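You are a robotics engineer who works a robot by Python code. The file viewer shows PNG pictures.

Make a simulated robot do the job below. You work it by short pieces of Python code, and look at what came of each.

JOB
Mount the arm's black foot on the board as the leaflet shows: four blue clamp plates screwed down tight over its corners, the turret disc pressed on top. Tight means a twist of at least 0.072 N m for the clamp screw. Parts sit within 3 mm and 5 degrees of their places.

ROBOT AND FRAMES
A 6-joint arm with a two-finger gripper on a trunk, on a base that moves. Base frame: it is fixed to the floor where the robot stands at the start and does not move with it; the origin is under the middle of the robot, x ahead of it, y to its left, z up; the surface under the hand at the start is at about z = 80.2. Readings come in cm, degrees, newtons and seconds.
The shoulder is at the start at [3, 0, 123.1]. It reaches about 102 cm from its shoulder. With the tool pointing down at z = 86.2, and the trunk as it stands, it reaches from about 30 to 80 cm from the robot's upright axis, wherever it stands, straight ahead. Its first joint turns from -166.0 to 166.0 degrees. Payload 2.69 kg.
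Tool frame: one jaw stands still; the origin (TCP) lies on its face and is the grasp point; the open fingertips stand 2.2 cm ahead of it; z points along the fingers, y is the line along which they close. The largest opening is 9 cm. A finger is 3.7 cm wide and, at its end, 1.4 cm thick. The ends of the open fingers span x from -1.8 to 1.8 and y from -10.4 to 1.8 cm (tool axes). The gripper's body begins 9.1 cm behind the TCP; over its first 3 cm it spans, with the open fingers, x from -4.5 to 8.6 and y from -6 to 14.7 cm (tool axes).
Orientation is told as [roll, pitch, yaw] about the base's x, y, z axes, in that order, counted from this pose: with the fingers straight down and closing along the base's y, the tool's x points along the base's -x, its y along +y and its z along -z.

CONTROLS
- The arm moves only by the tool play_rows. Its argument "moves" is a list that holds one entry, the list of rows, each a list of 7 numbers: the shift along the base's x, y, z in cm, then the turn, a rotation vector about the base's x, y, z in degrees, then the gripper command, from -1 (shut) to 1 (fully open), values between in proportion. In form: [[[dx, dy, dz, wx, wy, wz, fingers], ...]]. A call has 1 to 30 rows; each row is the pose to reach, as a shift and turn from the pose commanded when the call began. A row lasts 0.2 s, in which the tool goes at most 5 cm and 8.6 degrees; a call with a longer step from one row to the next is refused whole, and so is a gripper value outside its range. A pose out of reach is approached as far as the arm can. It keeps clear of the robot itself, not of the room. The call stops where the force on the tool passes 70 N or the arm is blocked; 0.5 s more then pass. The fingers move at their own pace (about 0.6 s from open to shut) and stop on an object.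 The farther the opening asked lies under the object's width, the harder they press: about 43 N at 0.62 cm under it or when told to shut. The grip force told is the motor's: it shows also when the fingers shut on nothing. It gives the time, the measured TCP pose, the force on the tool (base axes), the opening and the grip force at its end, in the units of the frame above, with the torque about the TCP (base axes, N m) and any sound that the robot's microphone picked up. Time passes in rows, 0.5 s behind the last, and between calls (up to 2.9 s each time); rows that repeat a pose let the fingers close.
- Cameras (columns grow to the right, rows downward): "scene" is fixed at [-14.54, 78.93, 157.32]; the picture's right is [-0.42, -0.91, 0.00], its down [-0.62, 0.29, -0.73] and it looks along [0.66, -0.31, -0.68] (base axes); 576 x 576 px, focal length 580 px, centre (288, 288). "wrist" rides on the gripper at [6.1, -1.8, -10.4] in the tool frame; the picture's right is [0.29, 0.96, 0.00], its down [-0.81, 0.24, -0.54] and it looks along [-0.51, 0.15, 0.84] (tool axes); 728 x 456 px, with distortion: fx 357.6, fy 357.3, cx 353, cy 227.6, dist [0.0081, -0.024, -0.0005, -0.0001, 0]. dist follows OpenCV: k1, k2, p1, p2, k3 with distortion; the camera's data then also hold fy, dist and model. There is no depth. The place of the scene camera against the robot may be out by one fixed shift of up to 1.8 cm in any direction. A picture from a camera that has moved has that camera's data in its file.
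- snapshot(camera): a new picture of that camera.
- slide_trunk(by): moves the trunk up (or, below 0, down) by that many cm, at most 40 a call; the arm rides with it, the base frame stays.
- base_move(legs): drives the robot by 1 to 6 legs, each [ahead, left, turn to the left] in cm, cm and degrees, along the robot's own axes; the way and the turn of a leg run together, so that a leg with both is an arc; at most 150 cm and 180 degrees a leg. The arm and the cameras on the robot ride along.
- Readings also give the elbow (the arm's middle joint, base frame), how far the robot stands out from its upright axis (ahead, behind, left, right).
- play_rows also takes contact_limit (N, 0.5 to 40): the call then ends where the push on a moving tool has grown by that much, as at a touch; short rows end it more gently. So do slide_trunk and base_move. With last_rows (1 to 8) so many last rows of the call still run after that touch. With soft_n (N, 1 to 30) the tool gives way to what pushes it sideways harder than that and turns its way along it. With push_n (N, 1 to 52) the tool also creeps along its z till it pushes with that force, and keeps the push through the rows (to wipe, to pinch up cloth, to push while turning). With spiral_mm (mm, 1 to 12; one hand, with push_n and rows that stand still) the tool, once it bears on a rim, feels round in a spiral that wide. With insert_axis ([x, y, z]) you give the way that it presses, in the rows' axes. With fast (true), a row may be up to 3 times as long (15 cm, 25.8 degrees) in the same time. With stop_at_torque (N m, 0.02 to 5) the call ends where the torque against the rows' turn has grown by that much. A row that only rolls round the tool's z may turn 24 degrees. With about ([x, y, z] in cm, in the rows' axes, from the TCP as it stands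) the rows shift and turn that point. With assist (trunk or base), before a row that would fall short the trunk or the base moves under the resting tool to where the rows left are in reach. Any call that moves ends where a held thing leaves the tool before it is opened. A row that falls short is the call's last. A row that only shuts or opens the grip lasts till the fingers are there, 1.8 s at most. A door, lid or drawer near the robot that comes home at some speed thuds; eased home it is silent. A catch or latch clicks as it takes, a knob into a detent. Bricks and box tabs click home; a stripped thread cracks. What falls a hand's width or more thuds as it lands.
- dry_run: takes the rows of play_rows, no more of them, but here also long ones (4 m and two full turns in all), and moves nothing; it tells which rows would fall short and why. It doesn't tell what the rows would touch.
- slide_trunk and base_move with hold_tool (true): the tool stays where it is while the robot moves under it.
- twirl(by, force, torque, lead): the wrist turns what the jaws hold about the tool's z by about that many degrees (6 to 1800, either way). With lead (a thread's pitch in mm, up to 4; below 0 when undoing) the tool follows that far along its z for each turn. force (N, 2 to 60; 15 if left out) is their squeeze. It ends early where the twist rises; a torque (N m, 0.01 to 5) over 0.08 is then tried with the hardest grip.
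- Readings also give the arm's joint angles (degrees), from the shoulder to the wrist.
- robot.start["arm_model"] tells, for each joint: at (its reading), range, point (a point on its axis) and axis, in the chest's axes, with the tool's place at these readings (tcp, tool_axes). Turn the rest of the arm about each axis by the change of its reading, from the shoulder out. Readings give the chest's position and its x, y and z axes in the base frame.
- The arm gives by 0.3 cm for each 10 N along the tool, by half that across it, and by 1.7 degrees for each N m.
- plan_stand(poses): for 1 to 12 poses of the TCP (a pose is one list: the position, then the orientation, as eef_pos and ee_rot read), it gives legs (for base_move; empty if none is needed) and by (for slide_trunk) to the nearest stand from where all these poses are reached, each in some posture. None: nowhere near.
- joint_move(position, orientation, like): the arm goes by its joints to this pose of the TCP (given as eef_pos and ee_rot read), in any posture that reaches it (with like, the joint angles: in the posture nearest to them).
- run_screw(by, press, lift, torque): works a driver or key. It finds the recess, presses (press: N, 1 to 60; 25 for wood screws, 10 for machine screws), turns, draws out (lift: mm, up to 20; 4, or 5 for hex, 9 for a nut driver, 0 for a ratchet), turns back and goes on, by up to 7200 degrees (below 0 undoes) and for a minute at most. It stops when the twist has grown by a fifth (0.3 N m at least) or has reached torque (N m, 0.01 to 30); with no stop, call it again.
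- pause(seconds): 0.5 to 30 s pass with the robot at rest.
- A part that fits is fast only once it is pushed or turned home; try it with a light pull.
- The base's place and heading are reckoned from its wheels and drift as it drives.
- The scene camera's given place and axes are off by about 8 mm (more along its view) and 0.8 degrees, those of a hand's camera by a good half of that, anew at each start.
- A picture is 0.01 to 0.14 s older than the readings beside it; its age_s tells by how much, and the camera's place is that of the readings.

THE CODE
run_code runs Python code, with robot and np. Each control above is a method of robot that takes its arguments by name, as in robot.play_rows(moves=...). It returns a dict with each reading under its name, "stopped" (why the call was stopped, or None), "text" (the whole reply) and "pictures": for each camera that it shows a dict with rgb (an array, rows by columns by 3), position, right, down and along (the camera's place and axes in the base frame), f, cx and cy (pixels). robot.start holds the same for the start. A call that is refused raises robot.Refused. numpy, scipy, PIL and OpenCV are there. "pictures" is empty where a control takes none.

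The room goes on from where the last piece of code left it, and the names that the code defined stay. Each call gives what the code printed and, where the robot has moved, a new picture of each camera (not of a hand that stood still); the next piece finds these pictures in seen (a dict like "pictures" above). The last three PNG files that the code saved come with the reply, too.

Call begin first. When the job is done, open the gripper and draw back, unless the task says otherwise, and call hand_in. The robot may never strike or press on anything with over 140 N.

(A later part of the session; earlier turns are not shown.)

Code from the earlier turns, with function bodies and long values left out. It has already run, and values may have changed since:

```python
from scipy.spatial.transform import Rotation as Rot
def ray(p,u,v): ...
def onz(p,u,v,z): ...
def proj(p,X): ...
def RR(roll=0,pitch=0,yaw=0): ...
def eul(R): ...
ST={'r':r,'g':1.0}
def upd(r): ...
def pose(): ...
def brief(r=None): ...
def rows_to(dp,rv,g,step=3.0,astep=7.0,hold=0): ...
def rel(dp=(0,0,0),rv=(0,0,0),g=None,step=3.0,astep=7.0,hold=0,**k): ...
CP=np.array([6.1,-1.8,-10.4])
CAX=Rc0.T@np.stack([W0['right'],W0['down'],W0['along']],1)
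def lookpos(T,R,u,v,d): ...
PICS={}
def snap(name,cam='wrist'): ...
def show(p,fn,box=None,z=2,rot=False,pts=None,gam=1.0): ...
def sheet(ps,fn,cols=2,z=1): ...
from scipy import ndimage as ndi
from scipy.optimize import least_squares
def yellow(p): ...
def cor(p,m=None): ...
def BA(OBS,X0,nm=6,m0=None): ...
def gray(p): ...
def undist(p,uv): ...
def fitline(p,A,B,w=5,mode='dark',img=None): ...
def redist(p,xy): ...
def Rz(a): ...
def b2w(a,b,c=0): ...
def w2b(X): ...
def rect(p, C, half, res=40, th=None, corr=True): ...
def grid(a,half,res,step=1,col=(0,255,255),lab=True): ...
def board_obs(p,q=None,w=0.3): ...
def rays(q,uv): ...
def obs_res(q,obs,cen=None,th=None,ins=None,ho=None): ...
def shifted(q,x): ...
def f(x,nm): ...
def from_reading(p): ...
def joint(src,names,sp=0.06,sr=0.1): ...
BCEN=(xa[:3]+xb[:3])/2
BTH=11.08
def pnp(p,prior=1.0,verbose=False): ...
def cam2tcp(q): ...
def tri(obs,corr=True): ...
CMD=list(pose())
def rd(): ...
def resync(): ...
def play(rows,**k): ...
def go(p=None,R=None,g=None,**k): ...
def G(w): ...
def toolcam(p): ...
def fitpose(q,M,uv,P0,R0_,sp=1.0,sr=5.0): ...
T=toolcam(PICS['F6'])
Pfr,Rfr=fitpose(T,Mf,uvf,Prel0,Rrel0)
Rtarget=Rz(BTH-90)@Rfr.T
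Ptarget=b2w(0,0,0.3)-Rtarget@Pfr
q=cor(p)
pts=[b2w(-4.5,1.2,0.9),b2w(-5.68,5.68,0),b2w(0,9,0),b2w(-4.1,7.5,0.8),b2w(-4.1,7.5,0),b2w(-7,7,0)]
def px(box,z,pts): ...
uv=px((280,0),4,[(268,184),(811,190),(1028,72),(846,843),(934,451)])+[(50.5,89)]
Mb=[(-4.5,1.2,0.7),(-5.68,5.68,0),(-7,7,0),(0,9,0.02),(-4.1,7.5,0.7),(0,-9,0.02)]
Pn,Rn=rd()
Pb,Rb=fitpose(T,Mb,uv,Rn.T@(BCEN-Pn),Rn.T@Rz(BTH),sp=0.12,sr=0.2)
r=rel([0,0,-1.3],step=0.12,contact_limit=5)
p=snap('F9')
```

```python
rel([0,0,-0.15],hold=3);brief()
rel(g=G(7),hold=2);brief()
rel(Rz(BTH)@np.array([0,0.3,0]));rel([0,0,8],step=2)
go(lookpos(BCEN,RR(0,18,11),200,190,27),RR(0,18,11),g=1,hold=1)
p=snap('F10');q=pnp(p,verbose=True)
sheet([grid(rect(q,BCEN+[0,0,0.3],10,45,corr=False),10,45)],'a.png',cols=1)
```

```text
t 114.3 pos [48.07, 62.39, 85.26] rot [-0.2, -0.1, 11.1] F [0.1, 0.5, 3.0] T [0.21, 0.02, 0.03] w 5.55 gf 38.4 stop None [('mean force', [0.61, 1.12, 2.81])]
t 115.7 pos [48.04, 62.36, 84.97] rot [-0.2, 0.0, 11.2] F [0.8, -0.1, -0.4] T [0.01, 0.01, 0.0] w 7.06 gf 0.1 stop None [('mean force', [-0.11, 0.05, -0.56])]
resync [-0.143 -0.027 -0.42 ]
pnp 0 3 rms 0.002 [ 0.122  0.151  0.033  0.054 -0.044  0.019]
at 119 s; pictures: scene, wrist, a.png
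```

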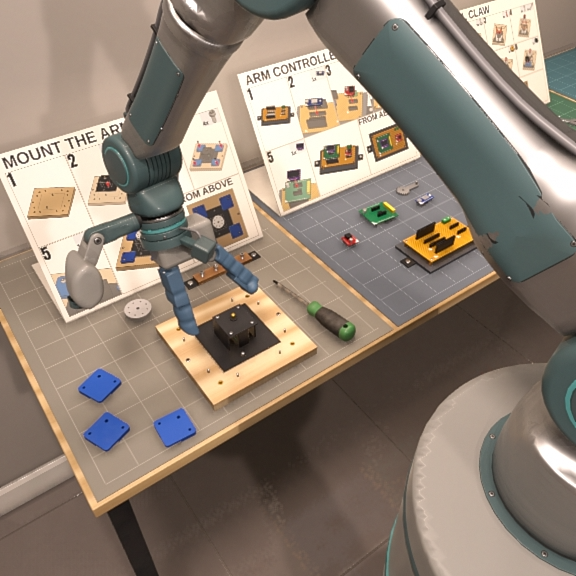

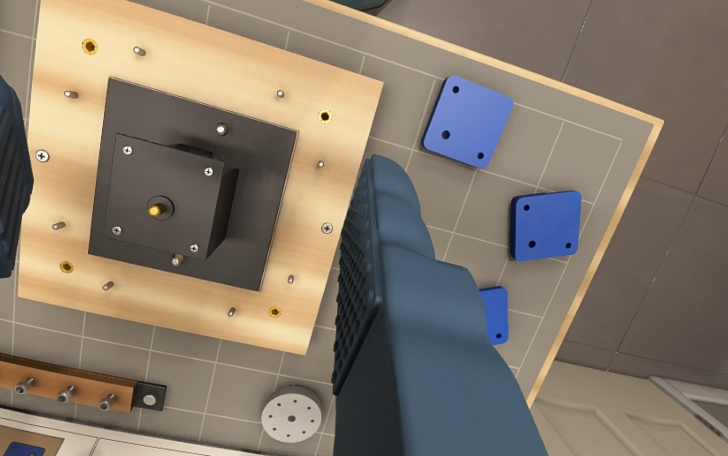

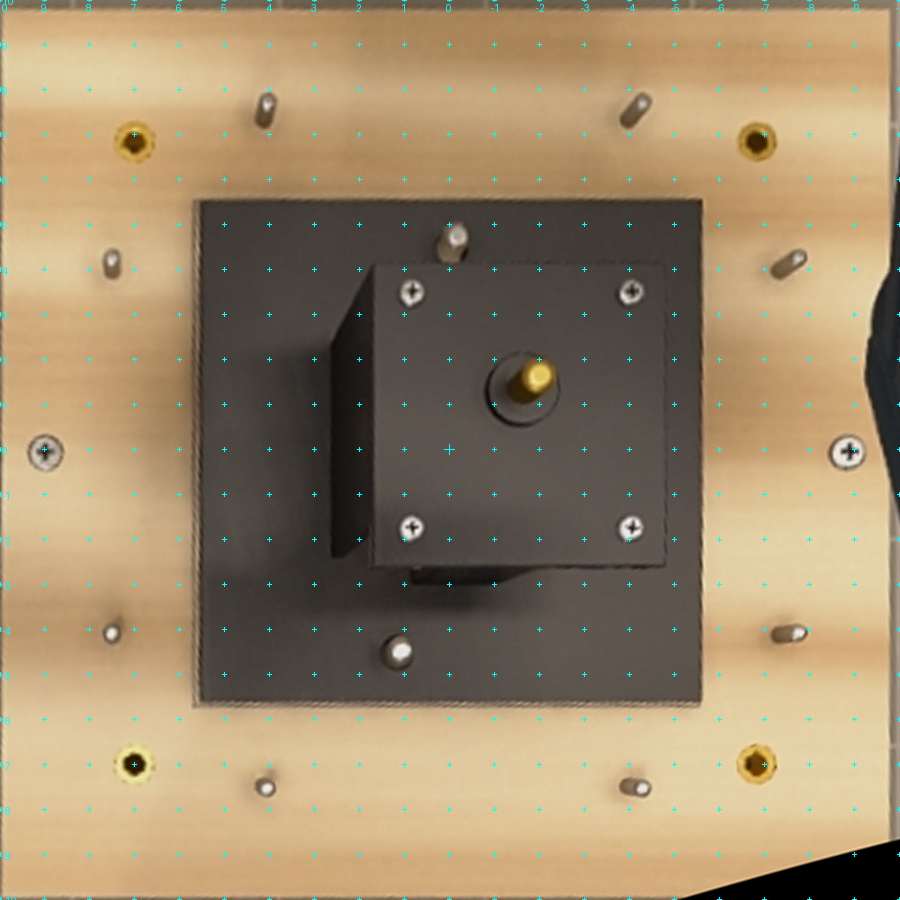

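```python
PC=np.array([41,81.5,81.])
ims=[]
for i,(R,u,v,d) in enumerate([(RR(0,20,25),200,190,24),(RR(0,0,80),200,170,24),(RR(0,-25,20),200,170,24),(RR(0,-20,-50),200,170,24)]):
    P=lookpos(PC,R,u,v,d);P[2]=max(P[2],88);print(P)
    if i==3: go([42,84,95],RR(0,0,-10))
    go(P,R,hold=1);brief()
    ims.append(snap('P%d'%i))
sheet(ims,'a.png')
```

```text
[35.425 87.635 91.881]
t 122.0 pos [35.53, 87.54, 92.09] rot [0.1, 20.1, 24.8] F [-0.2, 0.3, 0.0] T [0.01, 0.02, -0.01] w 9.02 gf 0.0 stop None []
[32.084 78.024 90.917]
t 124.5 pos [32.17, 78.18, 91.26] rot [0.0, 0.1, 79.8] F [-0.4, 0.0, -0.1] T [-0.04, -0.01, 0.0] w 9.02 gf 0.1 stop None []
[30.031 86.209 88.   ]
t 127.3 pos [30.07, 86.2, 88.06] rot [0.4, -24.9, 19.6] F [-0.1, -0.2, -0.1] T [0.02, -0.01, 0.02] w 9.02 gf 0.0 stop None []
[42.081 92.933 88.619]
t 131.3 pos [42.08, 92.9, 88.81] rot [0.0, -20.3, -50.1] F [0.6, -0.6, 0.3] T [0.01, 0.02, 0.0] w 9.02 gf 0.0 stop None []
at 131 s; pictures: scene, wrist, a.png
```

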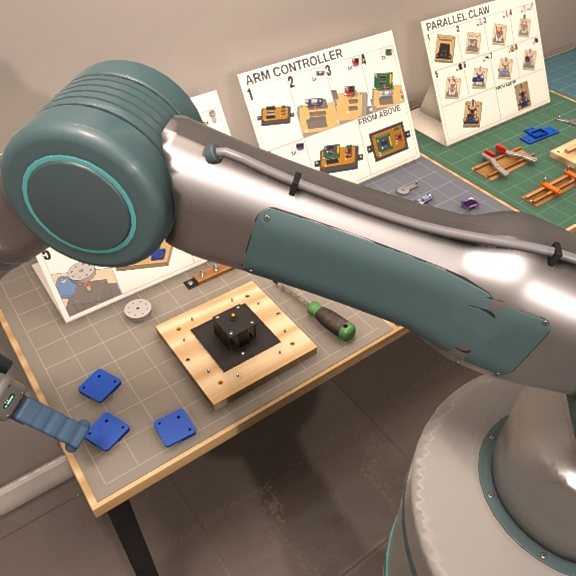

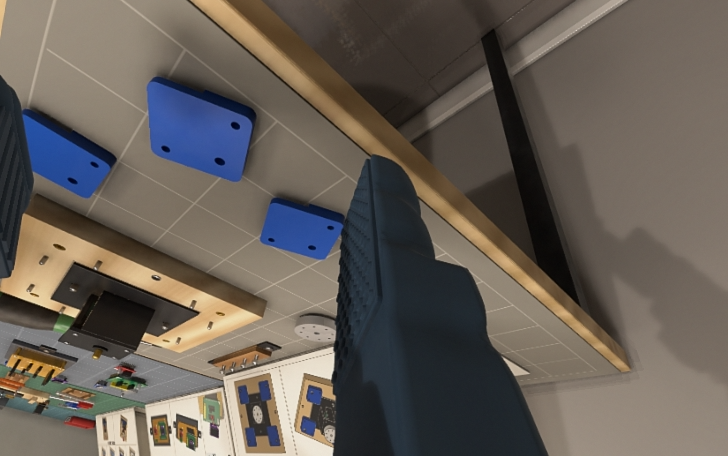

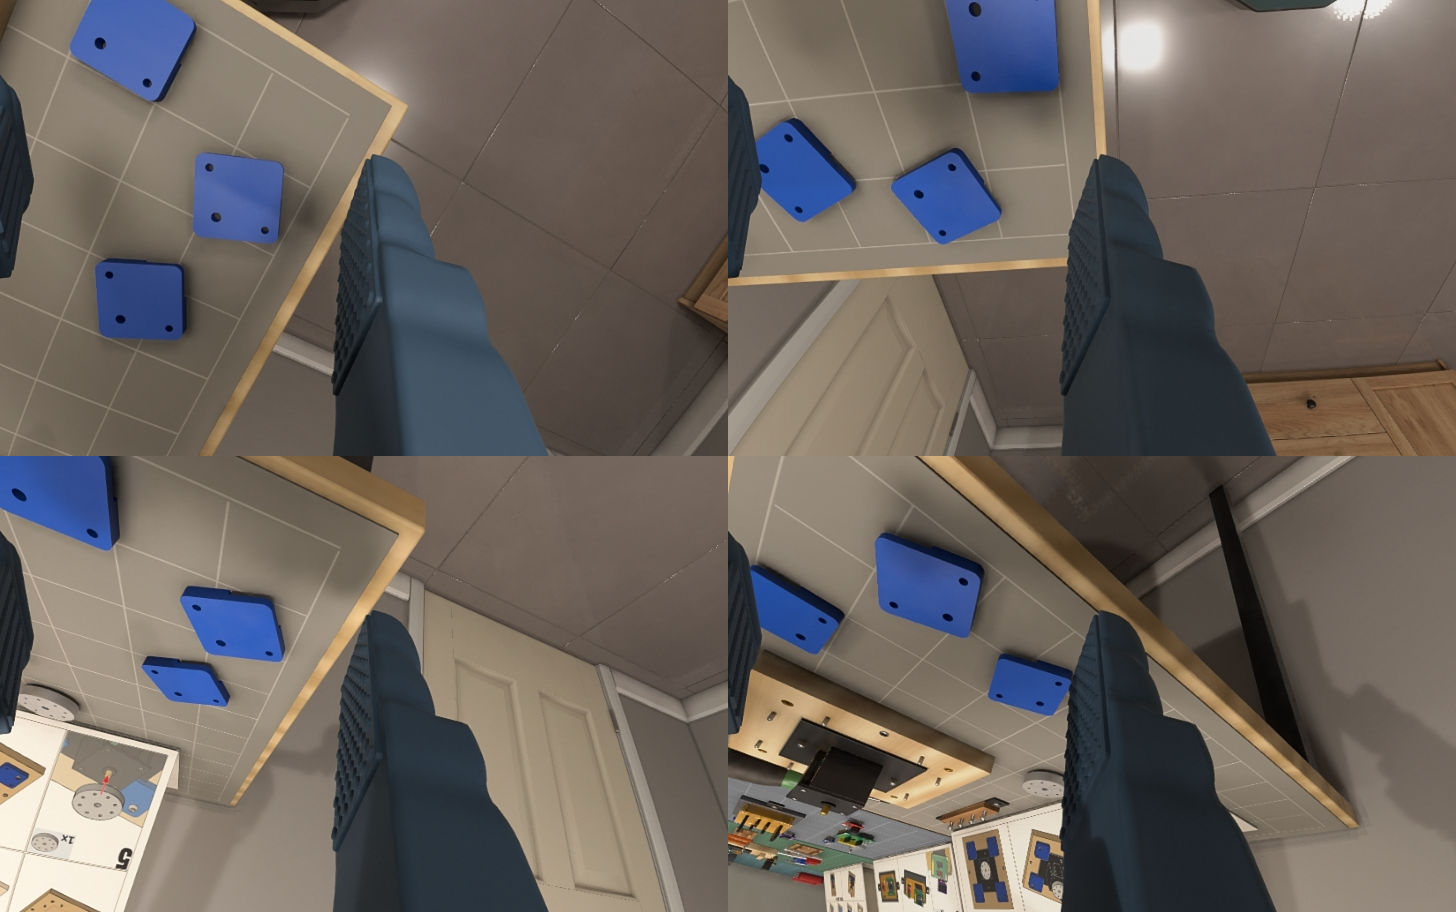

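```python
def holec(p,u,v,r=11):
    a=p['rgb'][...,2].astype(float);u0,v0=int(round(u)),int(round(v))
    if u0<r or v0<r or u0>727-r or v0>455-r:return None
    w=a[v0-r:v0+r+1,u0-r:u0+r+1];bg=np.percentile(w,70);lo=w[r-4:r+5,r-4:r+5].min()
    if bg-lo<40:return None
    m=ndi.binary_fill_holes(w<(bg+lo)/2+0.1*(bg-lo));L,n=ndi.label(m)
    yy,xx=np.mgrid[-r:r+1,-r:r+1];d=np.where(m,np.hypot(yy,xx),99);j=L.ravel()[d.argmin()]
    k=L==j
    if k[0].any() or k[-1].any() or k[:,0].any() or k[:,-1].any():return None
    return np.array([u0+xx[k].mean(),v0+yy[k].mean()])
H={'A':[{'P0':(120,319),'P1':(36,169),'P2':(179,237),'P3':(311,248)},{'P0':(109,274),'P1':(60,138),'P2':(153,212),'P3':(271,241)},{'P0':(169,328),'P1':(73,209),'P2':(219,244),'P3':(330,228)}],
   'B':[{'P0':(216,217),'P1':(191,194),'P2':(220,187),'P3':(219,161)},{'P0':(209,167),'P1':(224,167),'P2':(196,151),'P3':(165,149)},{'P0':(265,230),'P1':(214,233),'P2':(269,197),'P3':(235,125)}],
   'C':[{'P0':(100,43),'P2':(19,38),'P3':(72,181),'F10':(446,134),'B0':(435,141),'B8':(448,161)},{'F10':(455,89),'B0':(444,96),'B8':(462,112)},{'P0':(147,82),'P1':(247,76),'P2':(92,77),'P3':(94,165),'F10':(480,155),'B8':(489,188)}]}
PL={}
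for k,hs in H.items():
    Xs=[]
    for h in hs:
        o={n:holec(PICS[n],*uv) for n,uv in h.items()};o={n:v for n,v in o.items() if v is not None}
        X,e=tri(o);print(k,X,e);Xs.append(X)
    c=(Xs[1]+Xs[2])/2;d=Xs[2]-Xs[1];th=np.degrees(np.arctan2(d[1],d[0]))-135
    PL[k]=(c,th);print('  centre',c,'th',th,'pin dist',np.linalg.norm(d),'screw',Rz(th).T@(Xs[0]-c))
sheet([grid(rect(PICS[n],PL[k][0],3.5,80,th=PL[k][1]),3.5,80,0.5) for n,k in [('P0','B'),('P0','A'),('P3','B'),('P2','B')]],'a.png')
```

```text
A [50.373 82.551 81.062] [0.06 0.04 0.04]
A [48.29  80.487 81.064] [0.05 0.02 0.04 0.04]
A [49.136 85.19  81.054] [0.06 0.03 0.05 0.05]
  centre [48.713 82.839 81.059] th -55.20160344659767 pin dist 4.7792899221450105 screw [1.184 1.199 0.003]
B [41.48  83.248 81.056] [0.06 0.02 0.03 0.03]
B [39.329 81.258 81.073] [0.06 0.03 0.03 0.03]
B [40.328 85.931 81.048] [0.06 0.03 0.04 0.03]
  centre [39.829 83.595 81.061] th -57.06333239876294 pin dist 4.7791318210216245 screw [ 1.189  1.198 -0.005]
C [37.657 73.103 80.978] [0.08 0.09 0.03 0.13 0.03 0.04]
C [34.837 72.194 80.884] [0.11 0.08 0.04]
C [37.738 76.064 81.003] [0.07 0.11 0.08 0.03 0.16 0.06]
  centre [36.288 74.129 80.943] th -81.85206738940735 pin dist 4.838590064655085 screw [1.21  1.21  0.035]
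at 131 s; pictures: a.png
```

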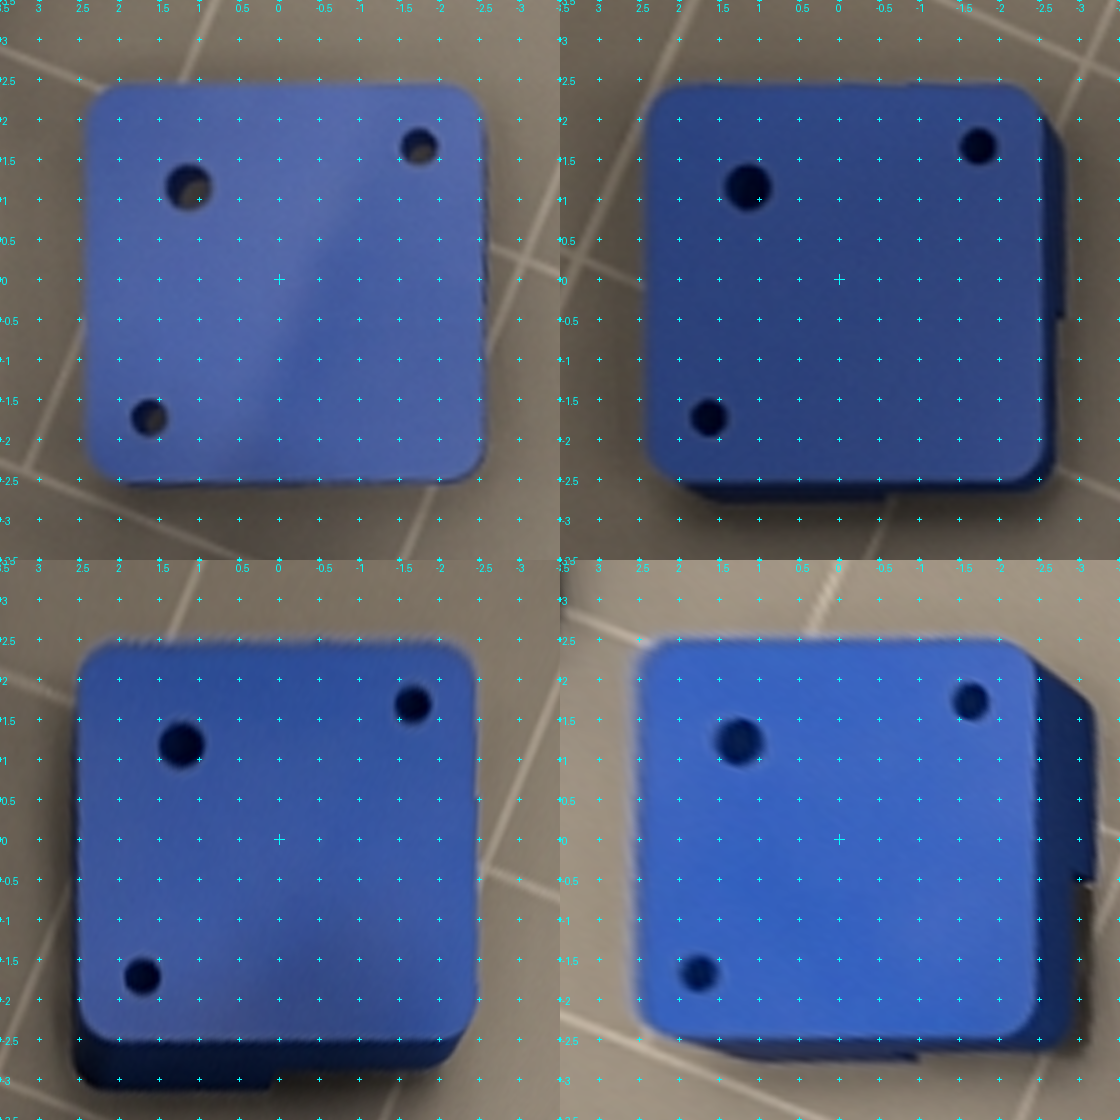

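```python
go([45,84,95],RR(0,0,0))
go([56,80,86],RR(0,0,11),g=G(5.0))
def touch(dmax,step=0.15,lim=3,d=(0,0,-1)):
    r=rel(np.array(d)*dmax,step=step,contact_limit=lim);return r
res=[]
for w,roll in [(5,0),(5,4),(5,8),(5,12),(1,20),(1,35)]:
    z0=83.2 if w==5 else 83.0
    go([56,80,84.2],RR(roll,0,11),g=G(w),hold=2)
    go([56,80,z0+0.12*roll*(w==5)],RR(roll,0,11))
    r=touch(2.5)
    r=upd(robot.pause(seconds=0.5))
    print(w,roll,r['eef_pos'],r['ee_rot'],r['mean force'] if 'mean force' in r else r['wrist_force'],r['ft_torque'],r['grip_width'])
    rel([0,0,1.2])
```

```text
STOP stopped in row 9: the force on the tool changed by as much as was asked; the commanded pose now lies on the row's line, as far along as the tool got
5 0 [56.08, 79.95, 82.38] [-0.1, 0.1, 10.9] [0.91, 0.04, 1.01] [0.06, -0.08, 0.0] 5.0
STOP stopped in row 11: the force on the tool changed by as much as was asked; the commanded pose now lies on the row's line, as far along as the tool got
5 4 [56.04, 79.86, 82.32] [3.7, -0.2, 10.8] [0.73, -0.5, 0.24] [0.0, 0.04, -0.01] 5.0
STOP stopped in row 12: the force on the tool changed by as much as was asked; the commanded pose now lies on the row's line, as far along as the tool got
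5 8 [56.06, 80.09, 82.75] [8.1, -0.1, 11.0] [-0.14, -0.31, -0.16] [-0.02, -0.02, 0.0] 5.0
STOP stopped in row 13: the force on the tool changed by as much as was asked; the commanded pose now lies on the row's line, as far along as the tool got
5 12 [55.93, 79.99, 83.2] [11.8, -0.1, 11.5] [0.97, 0.01, 1.27] [-0.05, -0.04, 0.0] 5.0
STOP stopped in row 6: the force on the tool changed by as much as was asked; the commanded pose now lies on the row's line, as far along as the tool got
1 20 [56.02, 79.96, 82.28] [20.4, 0.5, 10.8] [0.07, 0.0, -0.25] [0.01, 0.0, 0.03] 0.98
STOP stopped in row 5: the force on the tool changed by as much as was asked; the commanded pose now lies on the row's line, as far along as the tool got
1 35 [56.0, 79.96, 82.53] [34.9, -0.2, 10.9] [0.13, -0.06, 0.99] [-0.01, -0.01, -0.03] 1.01
at 165 s; pictures: scene, wrist
```

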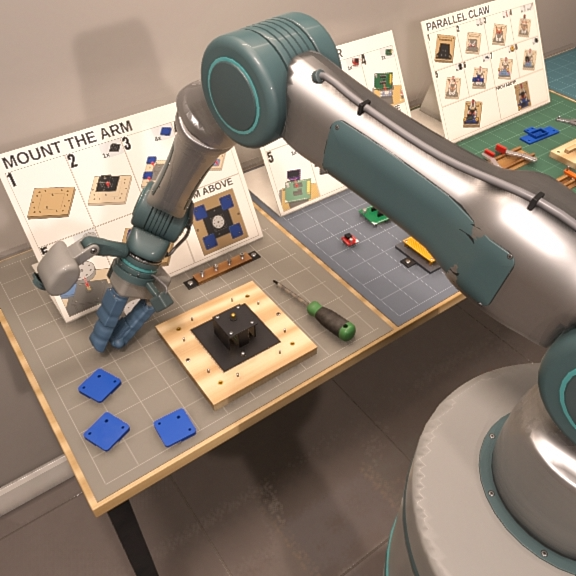

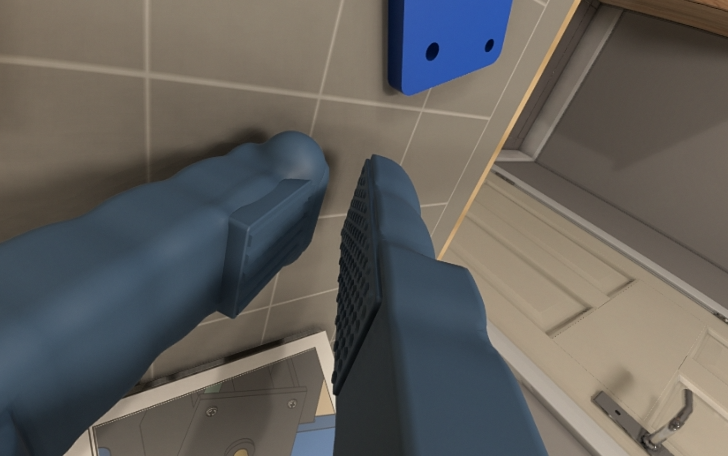

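```python
def seg(A,B,n,tag=0):
    A=np.array(A,float);B=np.array(B,float);t=np.linspace(0,1,n)[:,None]
    return A+(B-A)*t,np.tile((B-A)/np.linalg.norm(B-A),(n,1))
def circ(C,r,n=16):
    a=np.arange(n)*2*np.pi/n
    return np.array(C)+r*np.stack([np.cos(a),np.sin(a),0*a],1),np.stack([-np.sin(a),np.cos(a),0*a],1)
def model(parts): return np.concatenate([p[0] for p in parts]),np.concatenate([p[1] for p in parts]),np.concatenate([[i]*len(p[0]) for i,p in enumerate(parts)])
def square(h,z,l,n,c=(0,0)):
    return [seg((c[0]+h*s_,c[1]-l,z),(c[0]+h*s_,c[1]+l,z),n) for s_ in(1,-1)]+[seg((c[0]-l,c[1]+h*s_,z),(c[0]+l,c[1]+h*s_,z),n) for s_ in(1,-1)]
MPLATE=model(square(2.5,0,1.9,14)+[circ((1.2,1.2,0),.28),circ((1.7,-1.7,0),.23),circ((-1.7,1.7,0),.23)])
def gripmask(p):
    a=ndi.gaussian_filter(p['rgb'].astype(float),(1,1,0));r,g,b=a[...,0],a[...,1],a[...,2]
    m=(b>r*1.15)&(g>r*1.1)&(b<g*1.45)
    return ndi.binary_dilation(ndi.binary_opening(m,iterations=3),iterations=5)
def edges(p,q,P,R,M,w,thr=6,mask=None):
    X=P+M[0]@R.T;uv=proj(q,X);t=proj(q,X+0.02*M[1]@R.T)-uv;t/=np.linalg.norm(t,axis=1)[:,None];n=np.stack([-t[:,1],t[:,0]],1)
    ok=(uv[:,0]>w+3)&(uv[:,0]<724-w)&(uv[:,1]>w+3)&(uv[:,1]<452-w)&((X-q['position'])@q['along']>3)
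    if mask is not None:
        ok[ok]&=~mask[uv[ok,1].round().astype(int),uv[ok,0].round().astype(int)]
    if '_s' not in p:p['_s']=ndi.gaussian_filter(p['rgb'].astype(float),(.7,.7,0))
    a=p['_s'];ss=np.arange(-w,w+.01,.25);idx=[];pts=[]
    for i in np.nonzero(ok)[0]:
        c=uv[i]+ss[:,None]*n[i];pr=np.stack([ndi.map_coordinates(a[...,k],c.T[::-1],order=1) for k in range(3)],1)
        g=np.linalg.norm(ndi.gaussian_filter1d(pr,2.5,axis=0,order=1,mode='nearest'),axis=1)*4
        pk=[j for j in range(2,len(ss)-2) if g[j]>=g[j-1] and g[j]>g[j+1] and g[j]>max(thr,0.35*g.max())]
        if not pk:continue
        j=max(pk,key=lambda j:g[j]*np.exp(-.5*(ss[j]/(0.6*w))**2));d=.5*(g[j-1]-g[j+1])/(g[j-1]-2*g[j]+g[j+1])
        idx.append(i);pts.append(uv[i]+n[i]*(ss[j]+.25*d))
    idx=np.array(idx,int);return idx,np.array(pts),n[idx]
def track(p,q,P0,R0_,M,sp=(.2,.2,.2),sr=(.5,.5,.5),ws=(7,4,2.5,2),verbose=True,usemask=True,thr=6):
    x=np.zeros(6);mask=gripmask(p) if usemask else None
    def PR(x):return P0+R0_@x[:3],R0_@Rot.from_rotvec(x[3:],degrees=True).as_matrix()
    for w in ws:
        idx,pts,n=edges(p,q,*PR(x),M,w,thr,mask)
        def f(x):
            P,R=PR(x);e=((proj(q,P+M[0][idx]@R.T)-pts)*n).sum(1)/0.5
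            e=np.sign(e)*np.sqrt(np.log1p((e/(w/2))**2))*(w/2)
            return np.concatenate([e,x[:3]/np.array(sp),x[3:]/np.array(sr)])
        S=least_squares(f,x);x=S.x
    sg=np.sqrt(np.diag(np.linalg.inv(S.jac.T@S.jac)))
    if verbose:print('track n',len(idx),'med %.2f'%(np.median(abs(S.fun[:-6]))*.5),'d',x,'sig',sg)
    track.last=(idx,pts,n,S.fun[:-6]*.5)
    return PR(x)
def overlay(p,q,items,fn,box=None,z=2,gam=0.8):
    from PIL import ImageDraw
    im=show(p,None,box,z,gam=gam);d=ImageDraw.Draw(im);b=[int(round(v)) for v in box] if box is not None else (0,0)
    for (P,R,M) in items:
        X=P+M[0]@R.T
        for (u,v),dd in zip(proj(q,X),(X-q['position'])@q['along']):
            if dd<1:continue
            x=(u+.5-b[0])*z;y=(v+.5-b[1])*z;d.rectangle([x-.7,y-.7,x+.3,y+.3],fill=(255,0,0))
    if fn:im.save(fn)
    return im
def boardmodel(hb=10.0,ri=0.42,rs=0.39,foot=True):
    return model(square(hb,0,9.7,40)+[circ((7*a,7*b,0),ri) for a in(1,-1) for b in(1,-1)]+[circ((0,9*b,0.02),rs) for b in(1,-1)])
MB=boardmodel()
for n in['B0','B5','B7','B8','B9','B10']:
    p=PICS[n];q=pnp(p);idx,pts,nn=edges(p,q,BCEN,Rz(BTH),MB,3,6,gripmask(p))
    D=rays(q,pts);X=q['position']+D*((BCEN[2]-q['position'][2])/D[:,2:]);B=(X-BCEN)@Rz(BTH);g=MB[2][idx]
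    o=[np.median(B[g==k,k//2]) if (g==k).sum()>8 else np.nan for k in range(4)]
    cs=[(7*a,7*b) for a in(1,-1) for b in(1,-1)]+[(0,9),(0,-9)]
    o2=[np.median(np.linalg.norm(B[g==k+4,:2]-cs[k],axis=1)) if (g==k+4).sum()>8 else np.nan for k in range(6)]
    print(n,np.array(o),np.array(o2))
p=PICS['P0'];q=cor(p)
Pp,Rp=track(p,q,PL['B'][0],Rz(PL['B'][1]),MPLATE,sr=(3,3,3))
overlay(p,q,[(Pp,Rp,MPLATE)],'a.png',(170,130,310,260),6)
```

```text
B0 [ 9.987 -9.988 10.007 -9.957] [0.26  0.441 0.275 0.45  0.439   nan]
B5 [10.011 -9.964 10.019 -9.97 ] [0.293 0.251 0.455 0.433 0.334 0.411]
B7 [ 9.976 -9.995  9.995    nan] [0.439 0.45  0.278 0.463 0.429   nan]
B8 [ 9.983 -9.986 10.02  -9.965] [0.437 0.422 0.284 0.434 0.321 0.434]
B9 [ 9.979 -9.991  9.979    nan] [0.442   nan 0.268 0.284 0.415   nan]
B10 [ 9.99  -9.993 10.014 -9.978] [0.243 0.273 0.251 0.286 0.322 0.292]
track n 104 med 0.08 d [ 0.001 -0.027 -0.151  0.081  0.227  0.2  ] sig [0.009 0.008 0.044 0.725 0.685 0.18 ]
at 165 s; pictures: a.png
```

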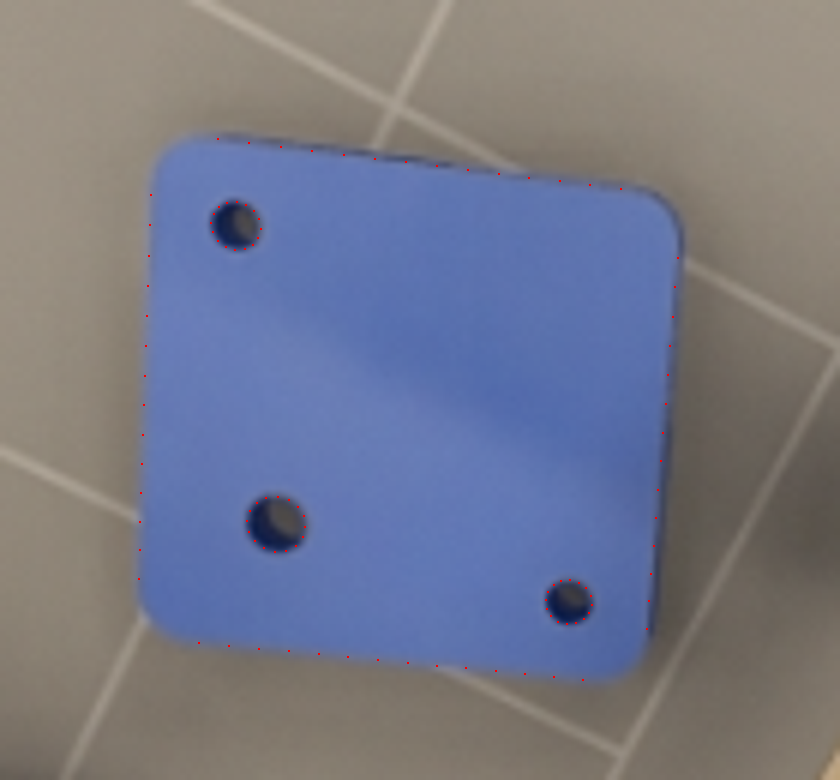

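```python
MB=boardmodel(9.99,0.44,0.42)
TZ=80.2
def plate_grasp(c,th,opt,roll=7,clear=0.12):
    psi=th+90 if opt=='a' else th-180
    R=RR(roll,0,psi);ydir=Rz(psi)@np.array([0,1.,0])
    E=np.array([c[0],c[1],0])+ydir*(2.5+clear)
    P=E-R@np.array([0,0,1.67]);P[2]=TZ+2.5
    return P,R
def cmdcam(p):
    # blend of the camera's given pose, the reading and the commanded pose
    P1,R1=cam2tcp(cor(p));P2,R2=rd();P3,R3=CMD
    P=(P1+P2+2*P3)/4;R=Rot.from_matrix([R1,R2,R3]).mean().as_matrix()
    q=dict(p);q['position']=P+R@CP;q['right'],q['down'],q['along']=(R@CAX).T
    return cor(q)
def hover_plate(k,opt):
    c,th=PL[k];P,R=plate_grasp(c,th,opt)
    go(P+[0,0,6],R,g=G(6.3),step=2.5)
    go(P+[0,0,2.0],R,step=1,hold=1)
    p=snap('h');q=cmdcam(p);c=np.array([c[0],c[1],TZ+0.8])
    Pp,Rp=track(p,q,c,Rz(th),MPLATE,sp=(.3,.3,.05),sr=(.1,.1,2),ws=(9,5,3,2))
    PL[k]=(Pp,np.degrees(np.arctan2(Rp[1,0],Rp[0,0])));print(PL[k])
    overlay(p,q,[(Pp,Rp,MPLATE)],'a.png',(100,30,420,300),3)
def grab_plate(k,opt):
    P,R=plate_grasp(*PL[k],opt)
    go(P+[0,0,1.2],R,step=1)
    r=go(P,R,step=0.2,contact_limit=3);brief()
    if r['stopped']:
        if rd()[0][2]>P[2]+0.25: print('early touch');return False
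    rel(g=G(5.3),hold=2);brief()
    rel(g=G(4.9),hold=2);brief()
    rel(g=G(4.4),hold=2);brief()
    rel([0,0,1.5],step=0.5,hold=1);brief()
    p=snap('held');T=toolcam(p)
    Pr,Rr=track(p,T,R.T@(PL[k][0]-P)+[0,0.12,0],R.T@Rz(PL[k][1]),MPLATE,sp=(.3,.3,.3),sr=(5,5,3),ws=(12,7,4,2.5,2))
    overlay(p,T,[(Pr,Rr,MPLATE)],'b.png',(100,30,420,300),3)
    ST['rel']=(Pr,Rr);print('in hand',Pr,Rot.from_matrix(rd()[1]@Rr).as_euler('xyz',degrees=True))
    return True
rel([0,0,4]);go([52,82,90],RR(7,0,30),g=G(6.3))
hover_plate('A','a');brief()
```

```text
track n 104 med 0.07 d [-0.06   0.149 -0.071 -0.001 -0.027  0.232] sig [0.003 0.006 0.012 0.092 0.096 0.084]
(array([48.801, 82.973, 80.929]), np.float64(-54.96984545805401))
t 169.2 pos [47.37, 84.76, 84.65] rot [7.2, -0.1, 35.0] F [0.2, 0.1, 0.0] T [0.02, 0.01, -0.01] w 6.34 gf 0.1 stop None []
at 169 s; pictures: scene, wrist, a.png
```

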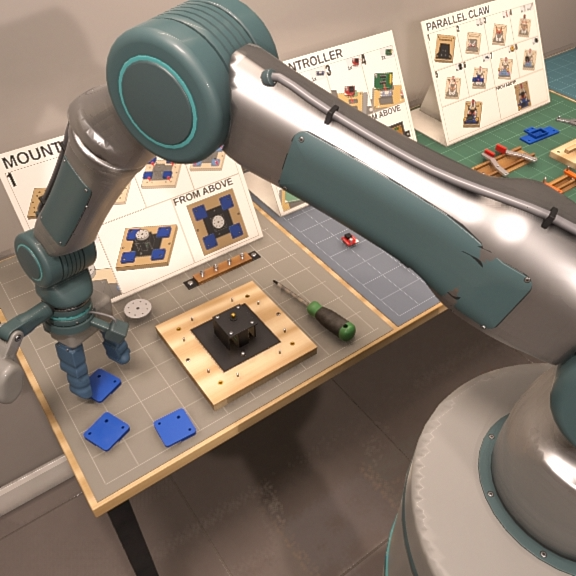

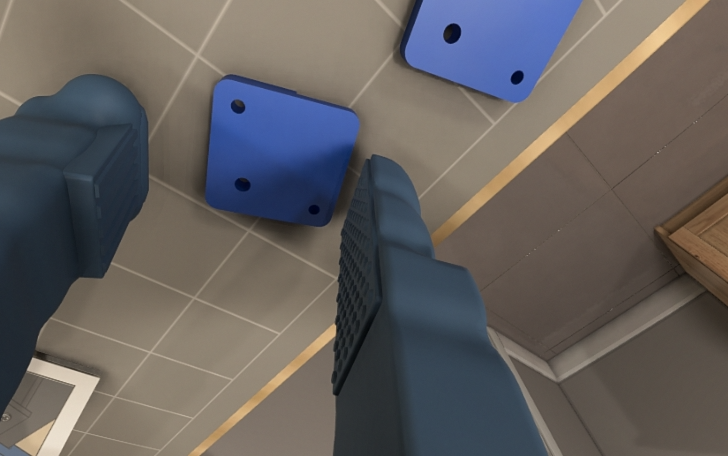

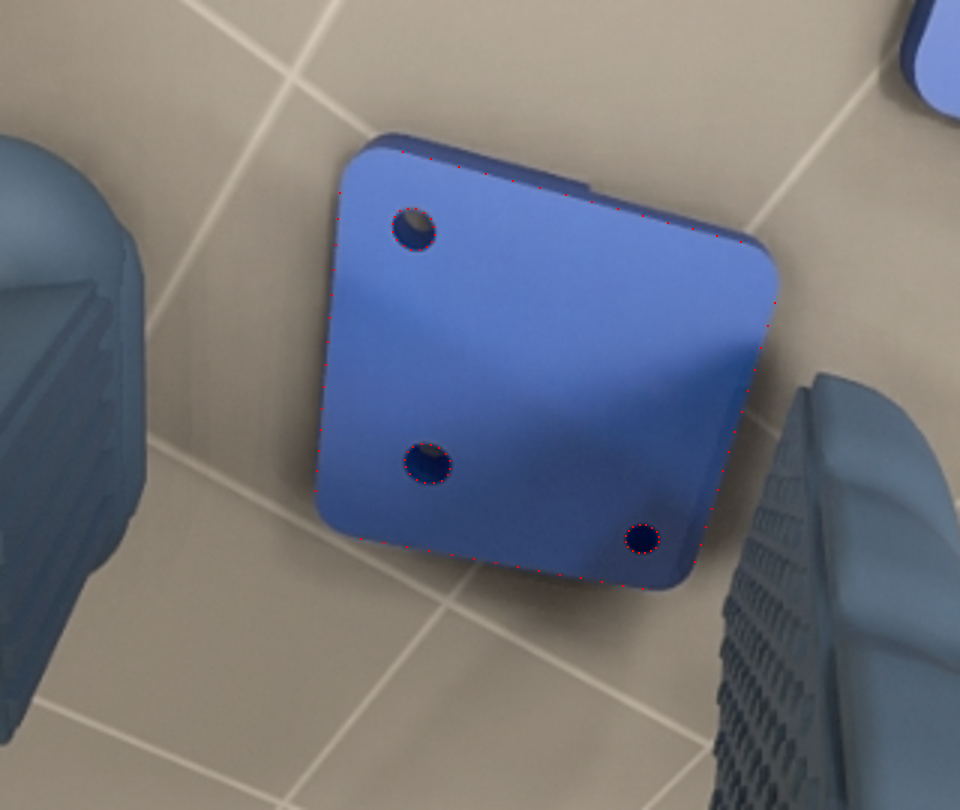

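```python
grab_plate('A','a')
```

```text
t 171.6 pos [47.44, 84.98, 82.81] rot [7.2, -0.1, 35.0] F [0.3, 0.9, 0.1] T [-0.02, -0.01, 0.01] w 6.34 gf 0.1 stop None []
t 172.6 pos [47.41, 84.96, 82.78] rot [7.1, -0.1, 35.0] F [0.0, -1.0, 0.4] T [0.01, 0.01, 0.03] w 5.33 gf 0.1 stop None [('mean force', [-0.05, -0.09, 0.22])]
t 173.6 pos [47.45, 84.97, 82.82] rot [7.1, 0.0, 35.0] F [0.4, 0.1, -0.1] T [0.03, -0.02, -0.01] w 4.96 gf 1.5 stop None [('mean force', [-0.06, -0.14, -0.1])]
t 174.6 pos [47.48, 85.03, 82.81] rot [7.1, 0.1, 35.1] F [0.2, -0.6, 2.5] T [0.01, -0.02, 0.03] w 4.85 gf 26.2 stop None [('mean force', [-0.1, -0.38, 0.82])]
t 175.6 pos [47.45, 85.08, 84.21] rot [7.2, 0.2, 35.1] F [0.2, 1.9, 0.4] T [-0.01, 0.04, 0.05] w 4.85 gf 25.8 stop None []
track n 79 med 0.09 d [-0.09  -0.007 -0.037  0.026 -0.452  0.04 ] sig [0.004 0.012 0.026 0.305 0.322 0.135]
in hand [ 0.007 -2.409  1.511] [ -0.174  -0.252 -54.859]
at 176 s; pictures: scene, wrist, b.png
```

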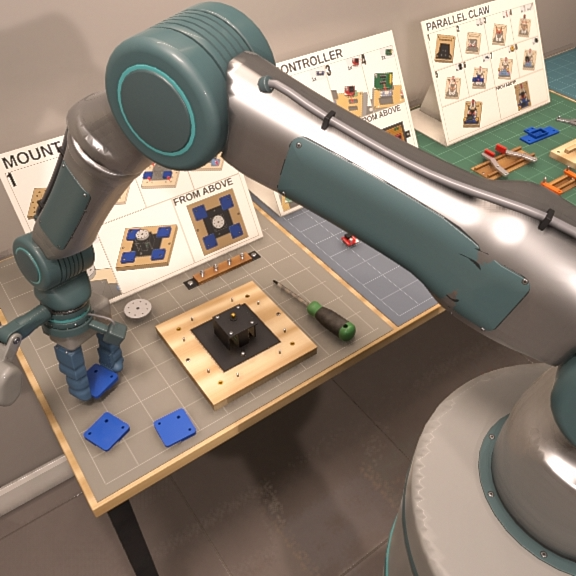

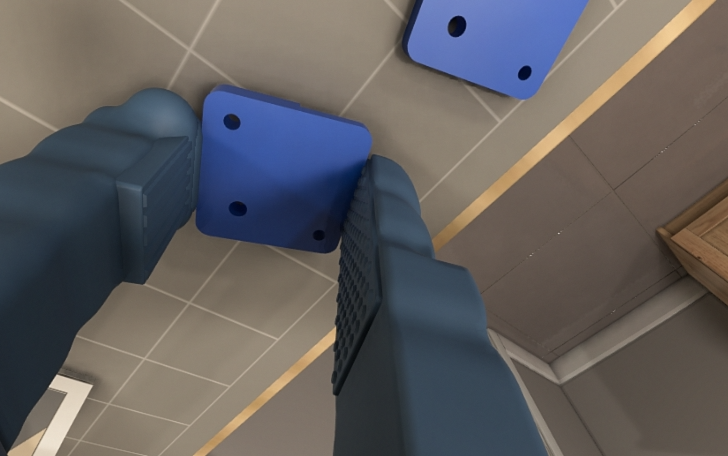

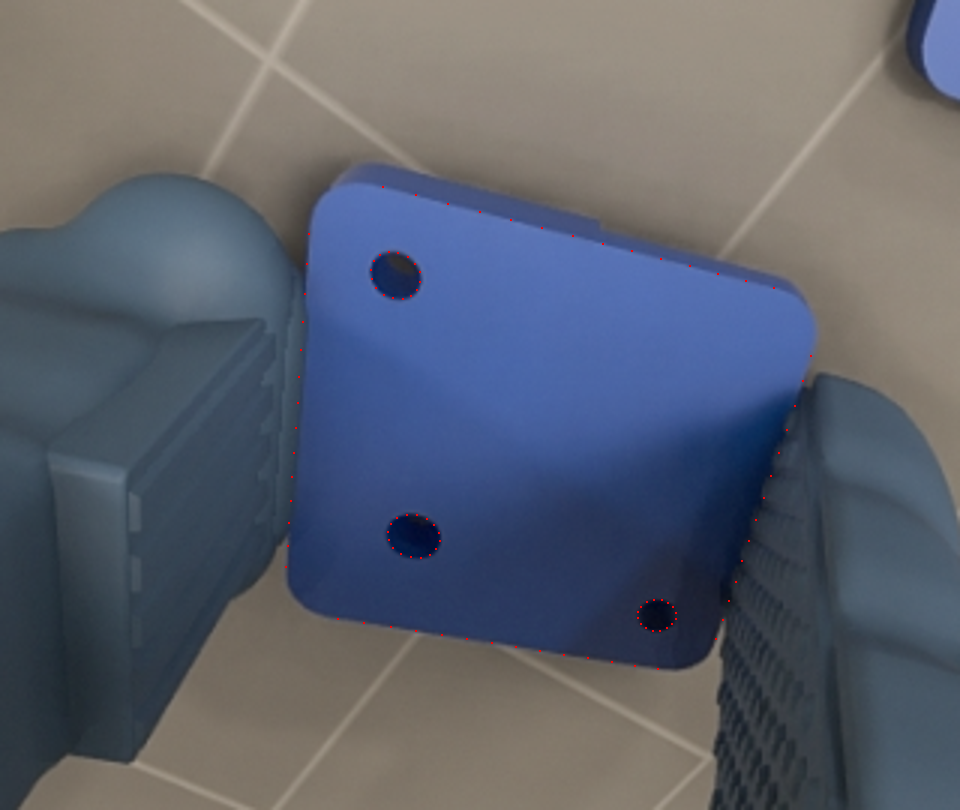

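```python
COR={'FL':(1,1,0),'NL':(-1,1,90),'NR':(-1,-1,180),'FR':(1,-1,-90)}
def plate_target(cn,h=0):
    a,b,t=COR[cn];Pr,Rr=ST['rel'];R=Rz(BTH+t)@Rr.T
    return b2w(5.8*a,5.8*b,0.8+h)-R@Pr,R
def bluemask(p):
    a=ndi.gaussian_filter(p['rgb'].astype(float),(1,1,0));return (a[...,2]>a[...,1]*1.45)&(a[...,2]>a[...,0]*1.7)&(a[...,2]>35)
def boardfit(p,q=None,verbose=True,sp=.1,sr=.12,M=None):
    # board pose as seen, in the frame in which q is given
    global gripmask
    q=cmdcam(p) if q is None else q
    gm=gripmask;m=gm(p)|ndi.binary_dilation(ndi.binary_fill_holes(bluemask(p)),iterations=4)
    gripmask=lambda p:m
    try: out=track(p,q,BCEN,Rz(BTH),MB if M is None else M,sp=(sp,)*3,sr=(sr,)*3,ws=(7,4,2.5,2),verbose=verbose)
    finally: gripmask=gm
    return out
MFOOT=model([circ((a,b,4.52),0.27,10) for a in(1.8,-2.5) for b in(2,-2)])
def measure_plate(cn,fn='a.png'):
    p=snap('m');T=toolcam(p)
    ST['rel']=track(p,T,*ST['rel'],MPLATE,sp=(.1,.1,.1),sr=(1,1,1),ws=(5,3,2),verbose=False)
    q=cmdcam(p);Pb,Rb=boardfit(p,q);Pt,Rt=cam2tcp(q);Pr,Rr=ST['rel']
    Pw=Pt+Rt@Pr;Rw=Rt@Rr;a,b,t=COR[cn]
    # error at the plate's underside
    e=Rb.T@(Pw+Rw@np.array([0,0,-.8])-Pb)-np.array([5.8*a,5.8*b,0])
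    er=Rot.from_matrix(Rb.T@Rw@Rz(t).T).as_rotvec(degrees=True)
    print('err (board axes)',e,'rot',er)
    pins=model([circ((7.5*a_,4.1*b_,0.0),.2,8) for a_ in(1,-1) for b_ in(1,-1)]+[circ((4.1*a_,7.5*b_,0.0),.2,8) for a_ in(1,-1) for b_ in(1,-1)])
    overlay(p,q,[(Pw,Rw,MPLATE),(Pb,Rb,MB),(Pb,Rb,pins)],fn)
    return e,er,Pw
def over_corner(cn):
    P,R=plate_target(cn,1.3)
    p0=CMD[0].copy();p0[2]=92;go(p0,step=2.5)
    go([P[0],P[1],92],R,step=2.5,astep=6)
    go(P+[0,0,1.5],R,step=1.5);go(P,R,step=0.4,hold=1,contact_limit=3);brief()
    return measure_plate(cn)
e,er,Pw=over_corner('FL')
```

```text
t 181.9 pos [51.12, 66.25, 85.96] rot [7.2, 0.3, 101.3] F [-0.6, -0.1, -0.3] T [-0.02, 0.02, -0.03] w 4.85 gf 25.9 stop None []
track n 68 med 0.09 d [-0.007  0.076 -0.006  0.027 -0.096 -0.04 ] sig [0.011 0.01  0.006 0.075 0.063 0.061]
err (board axes) [ 0.05  -0.054  1.327] rot [-0.272 -0.127  0.149]
at 182 s; pictures: scene, wrist, a.png
```

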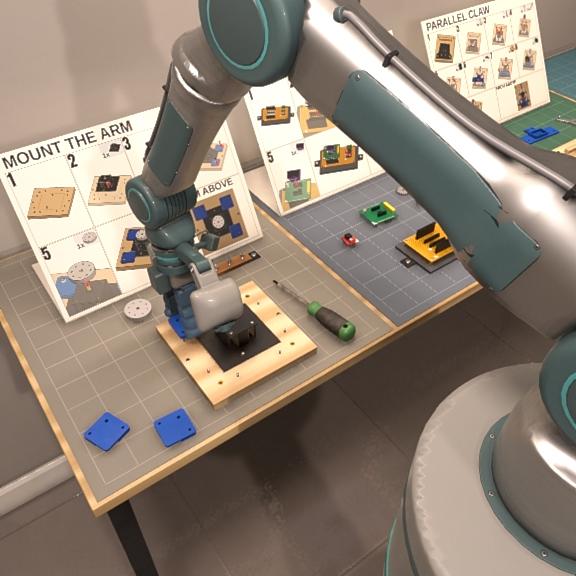

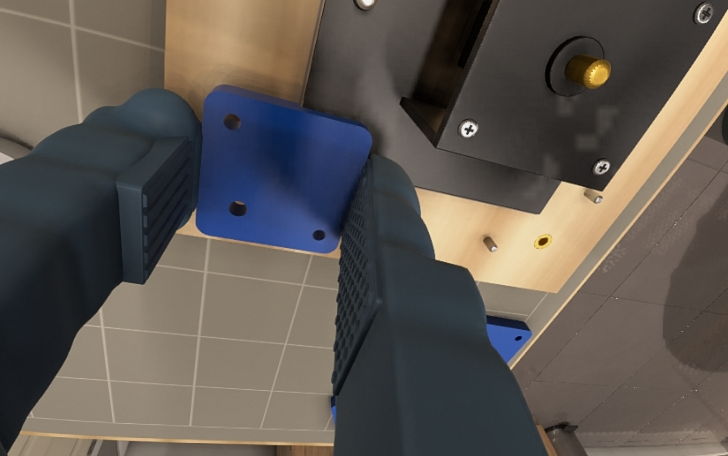

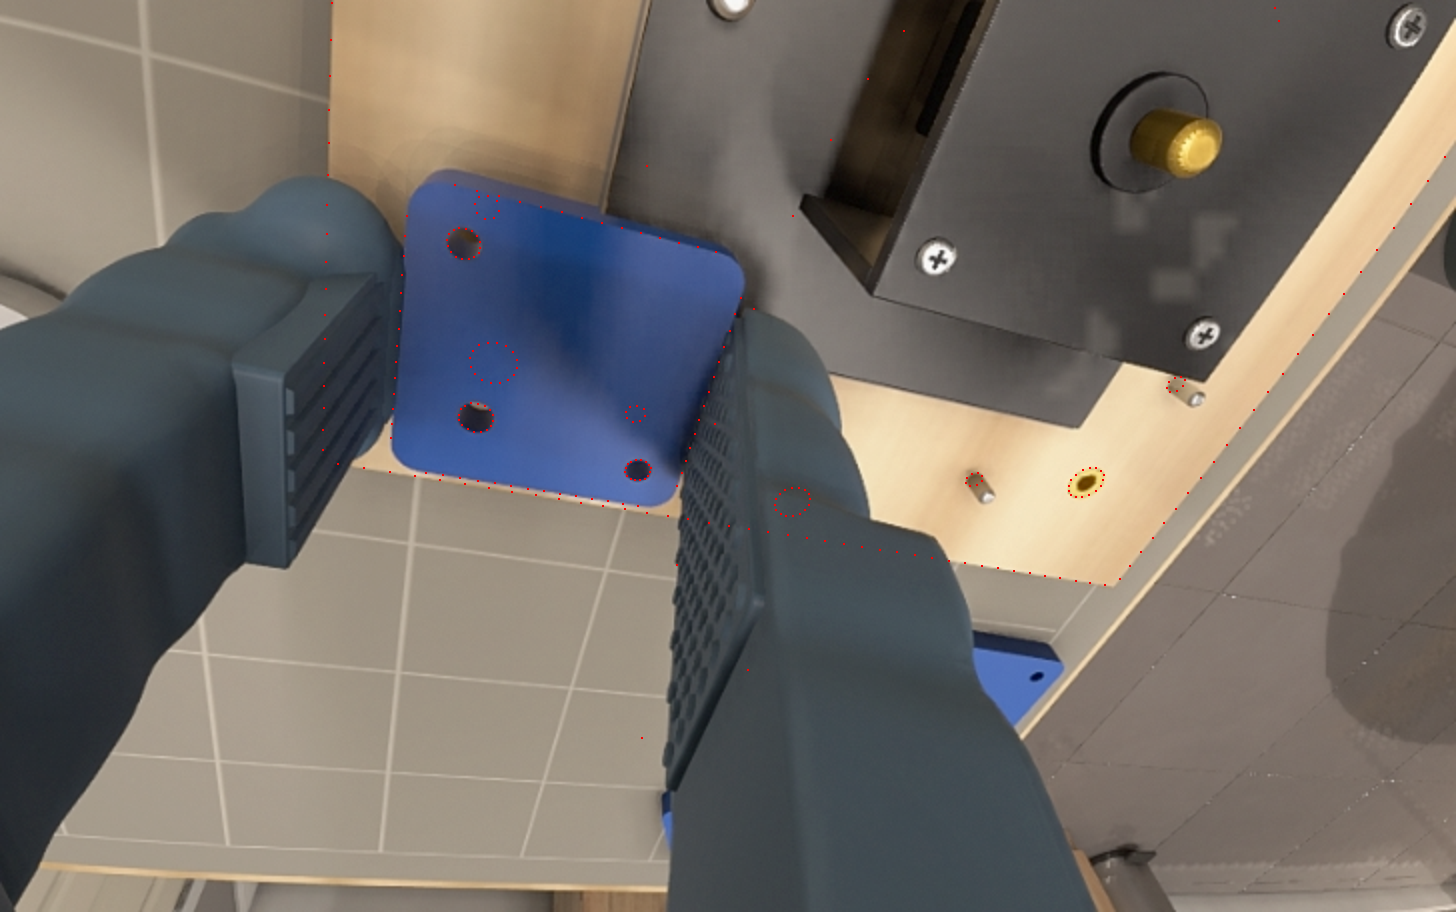

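```python
def seat_plate(cn,e,er):
    rel(Rz(BTH)@np.array([-e[0],-e[1],-(e[2]-1.0)]),step=0.3,hold=1)
    e,er,_=measure_plate(cn)
    if np.linalg.norm(e[:2])>0.04:
        rel(Rz(BTH)@np.array([-e[0],-e[1],-0.1]),step=0.3,hold=1);e,er,_=measure_plate(cn)
    r=rel([0,0,-e[2]-0.05],step=0.1,contact_limit=3);brief()
    return measure_plate(cn)
e,er,_=seat_plate('FL',e,er)
```

```text
track n 70 med 0.09 d [-0.072  0.142 -0.017  0.033 -0.053 -0.04 ] sig [0.01  0.011 0.007 0.075 0.067 0.064]
err (board axes) [ 0.053 -0.17   0.986] rot [-0.183  0.012  0.172]
track n 66 med 0.07 d [ 0.064  0.014 -0.013  0.046  0.046  0.042] sig [0.013 0.015 0.012 0.075 0.075 0.064]
err (board axes) [-0.108  0.126  0.877] rot [-0.156 -0.176  0.074]
STOP stopped in row 5: the force on the tool changed by as much as was asked; the commanded pose now lies on the row's line, as far along as the tool got
t 184.6 pos [51.11, 66.38, 85.25] rot [7.3, 0.3, 101.3] F [-0.1, -0.3, 0.4] T [0.03, -0.01, 0.01] w 4.85 gf 24.9 stop stopped in row 5: the force on the tool changed by as much as was asked; the commanded pose now lies on the row's line, as far along as the tool got []
track n 69 med 0.05 d [ 0.034  0.088 -0.01   0.004 -0.028  0.026] sig [0.012 0.012 0.007 0.064 0.079 0.072]
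err (board axes) [0.057 0.059 0.677] rot [-0.175 -0.197  0.131]
at 185 s; pictures: scene, wrist, a.png
```

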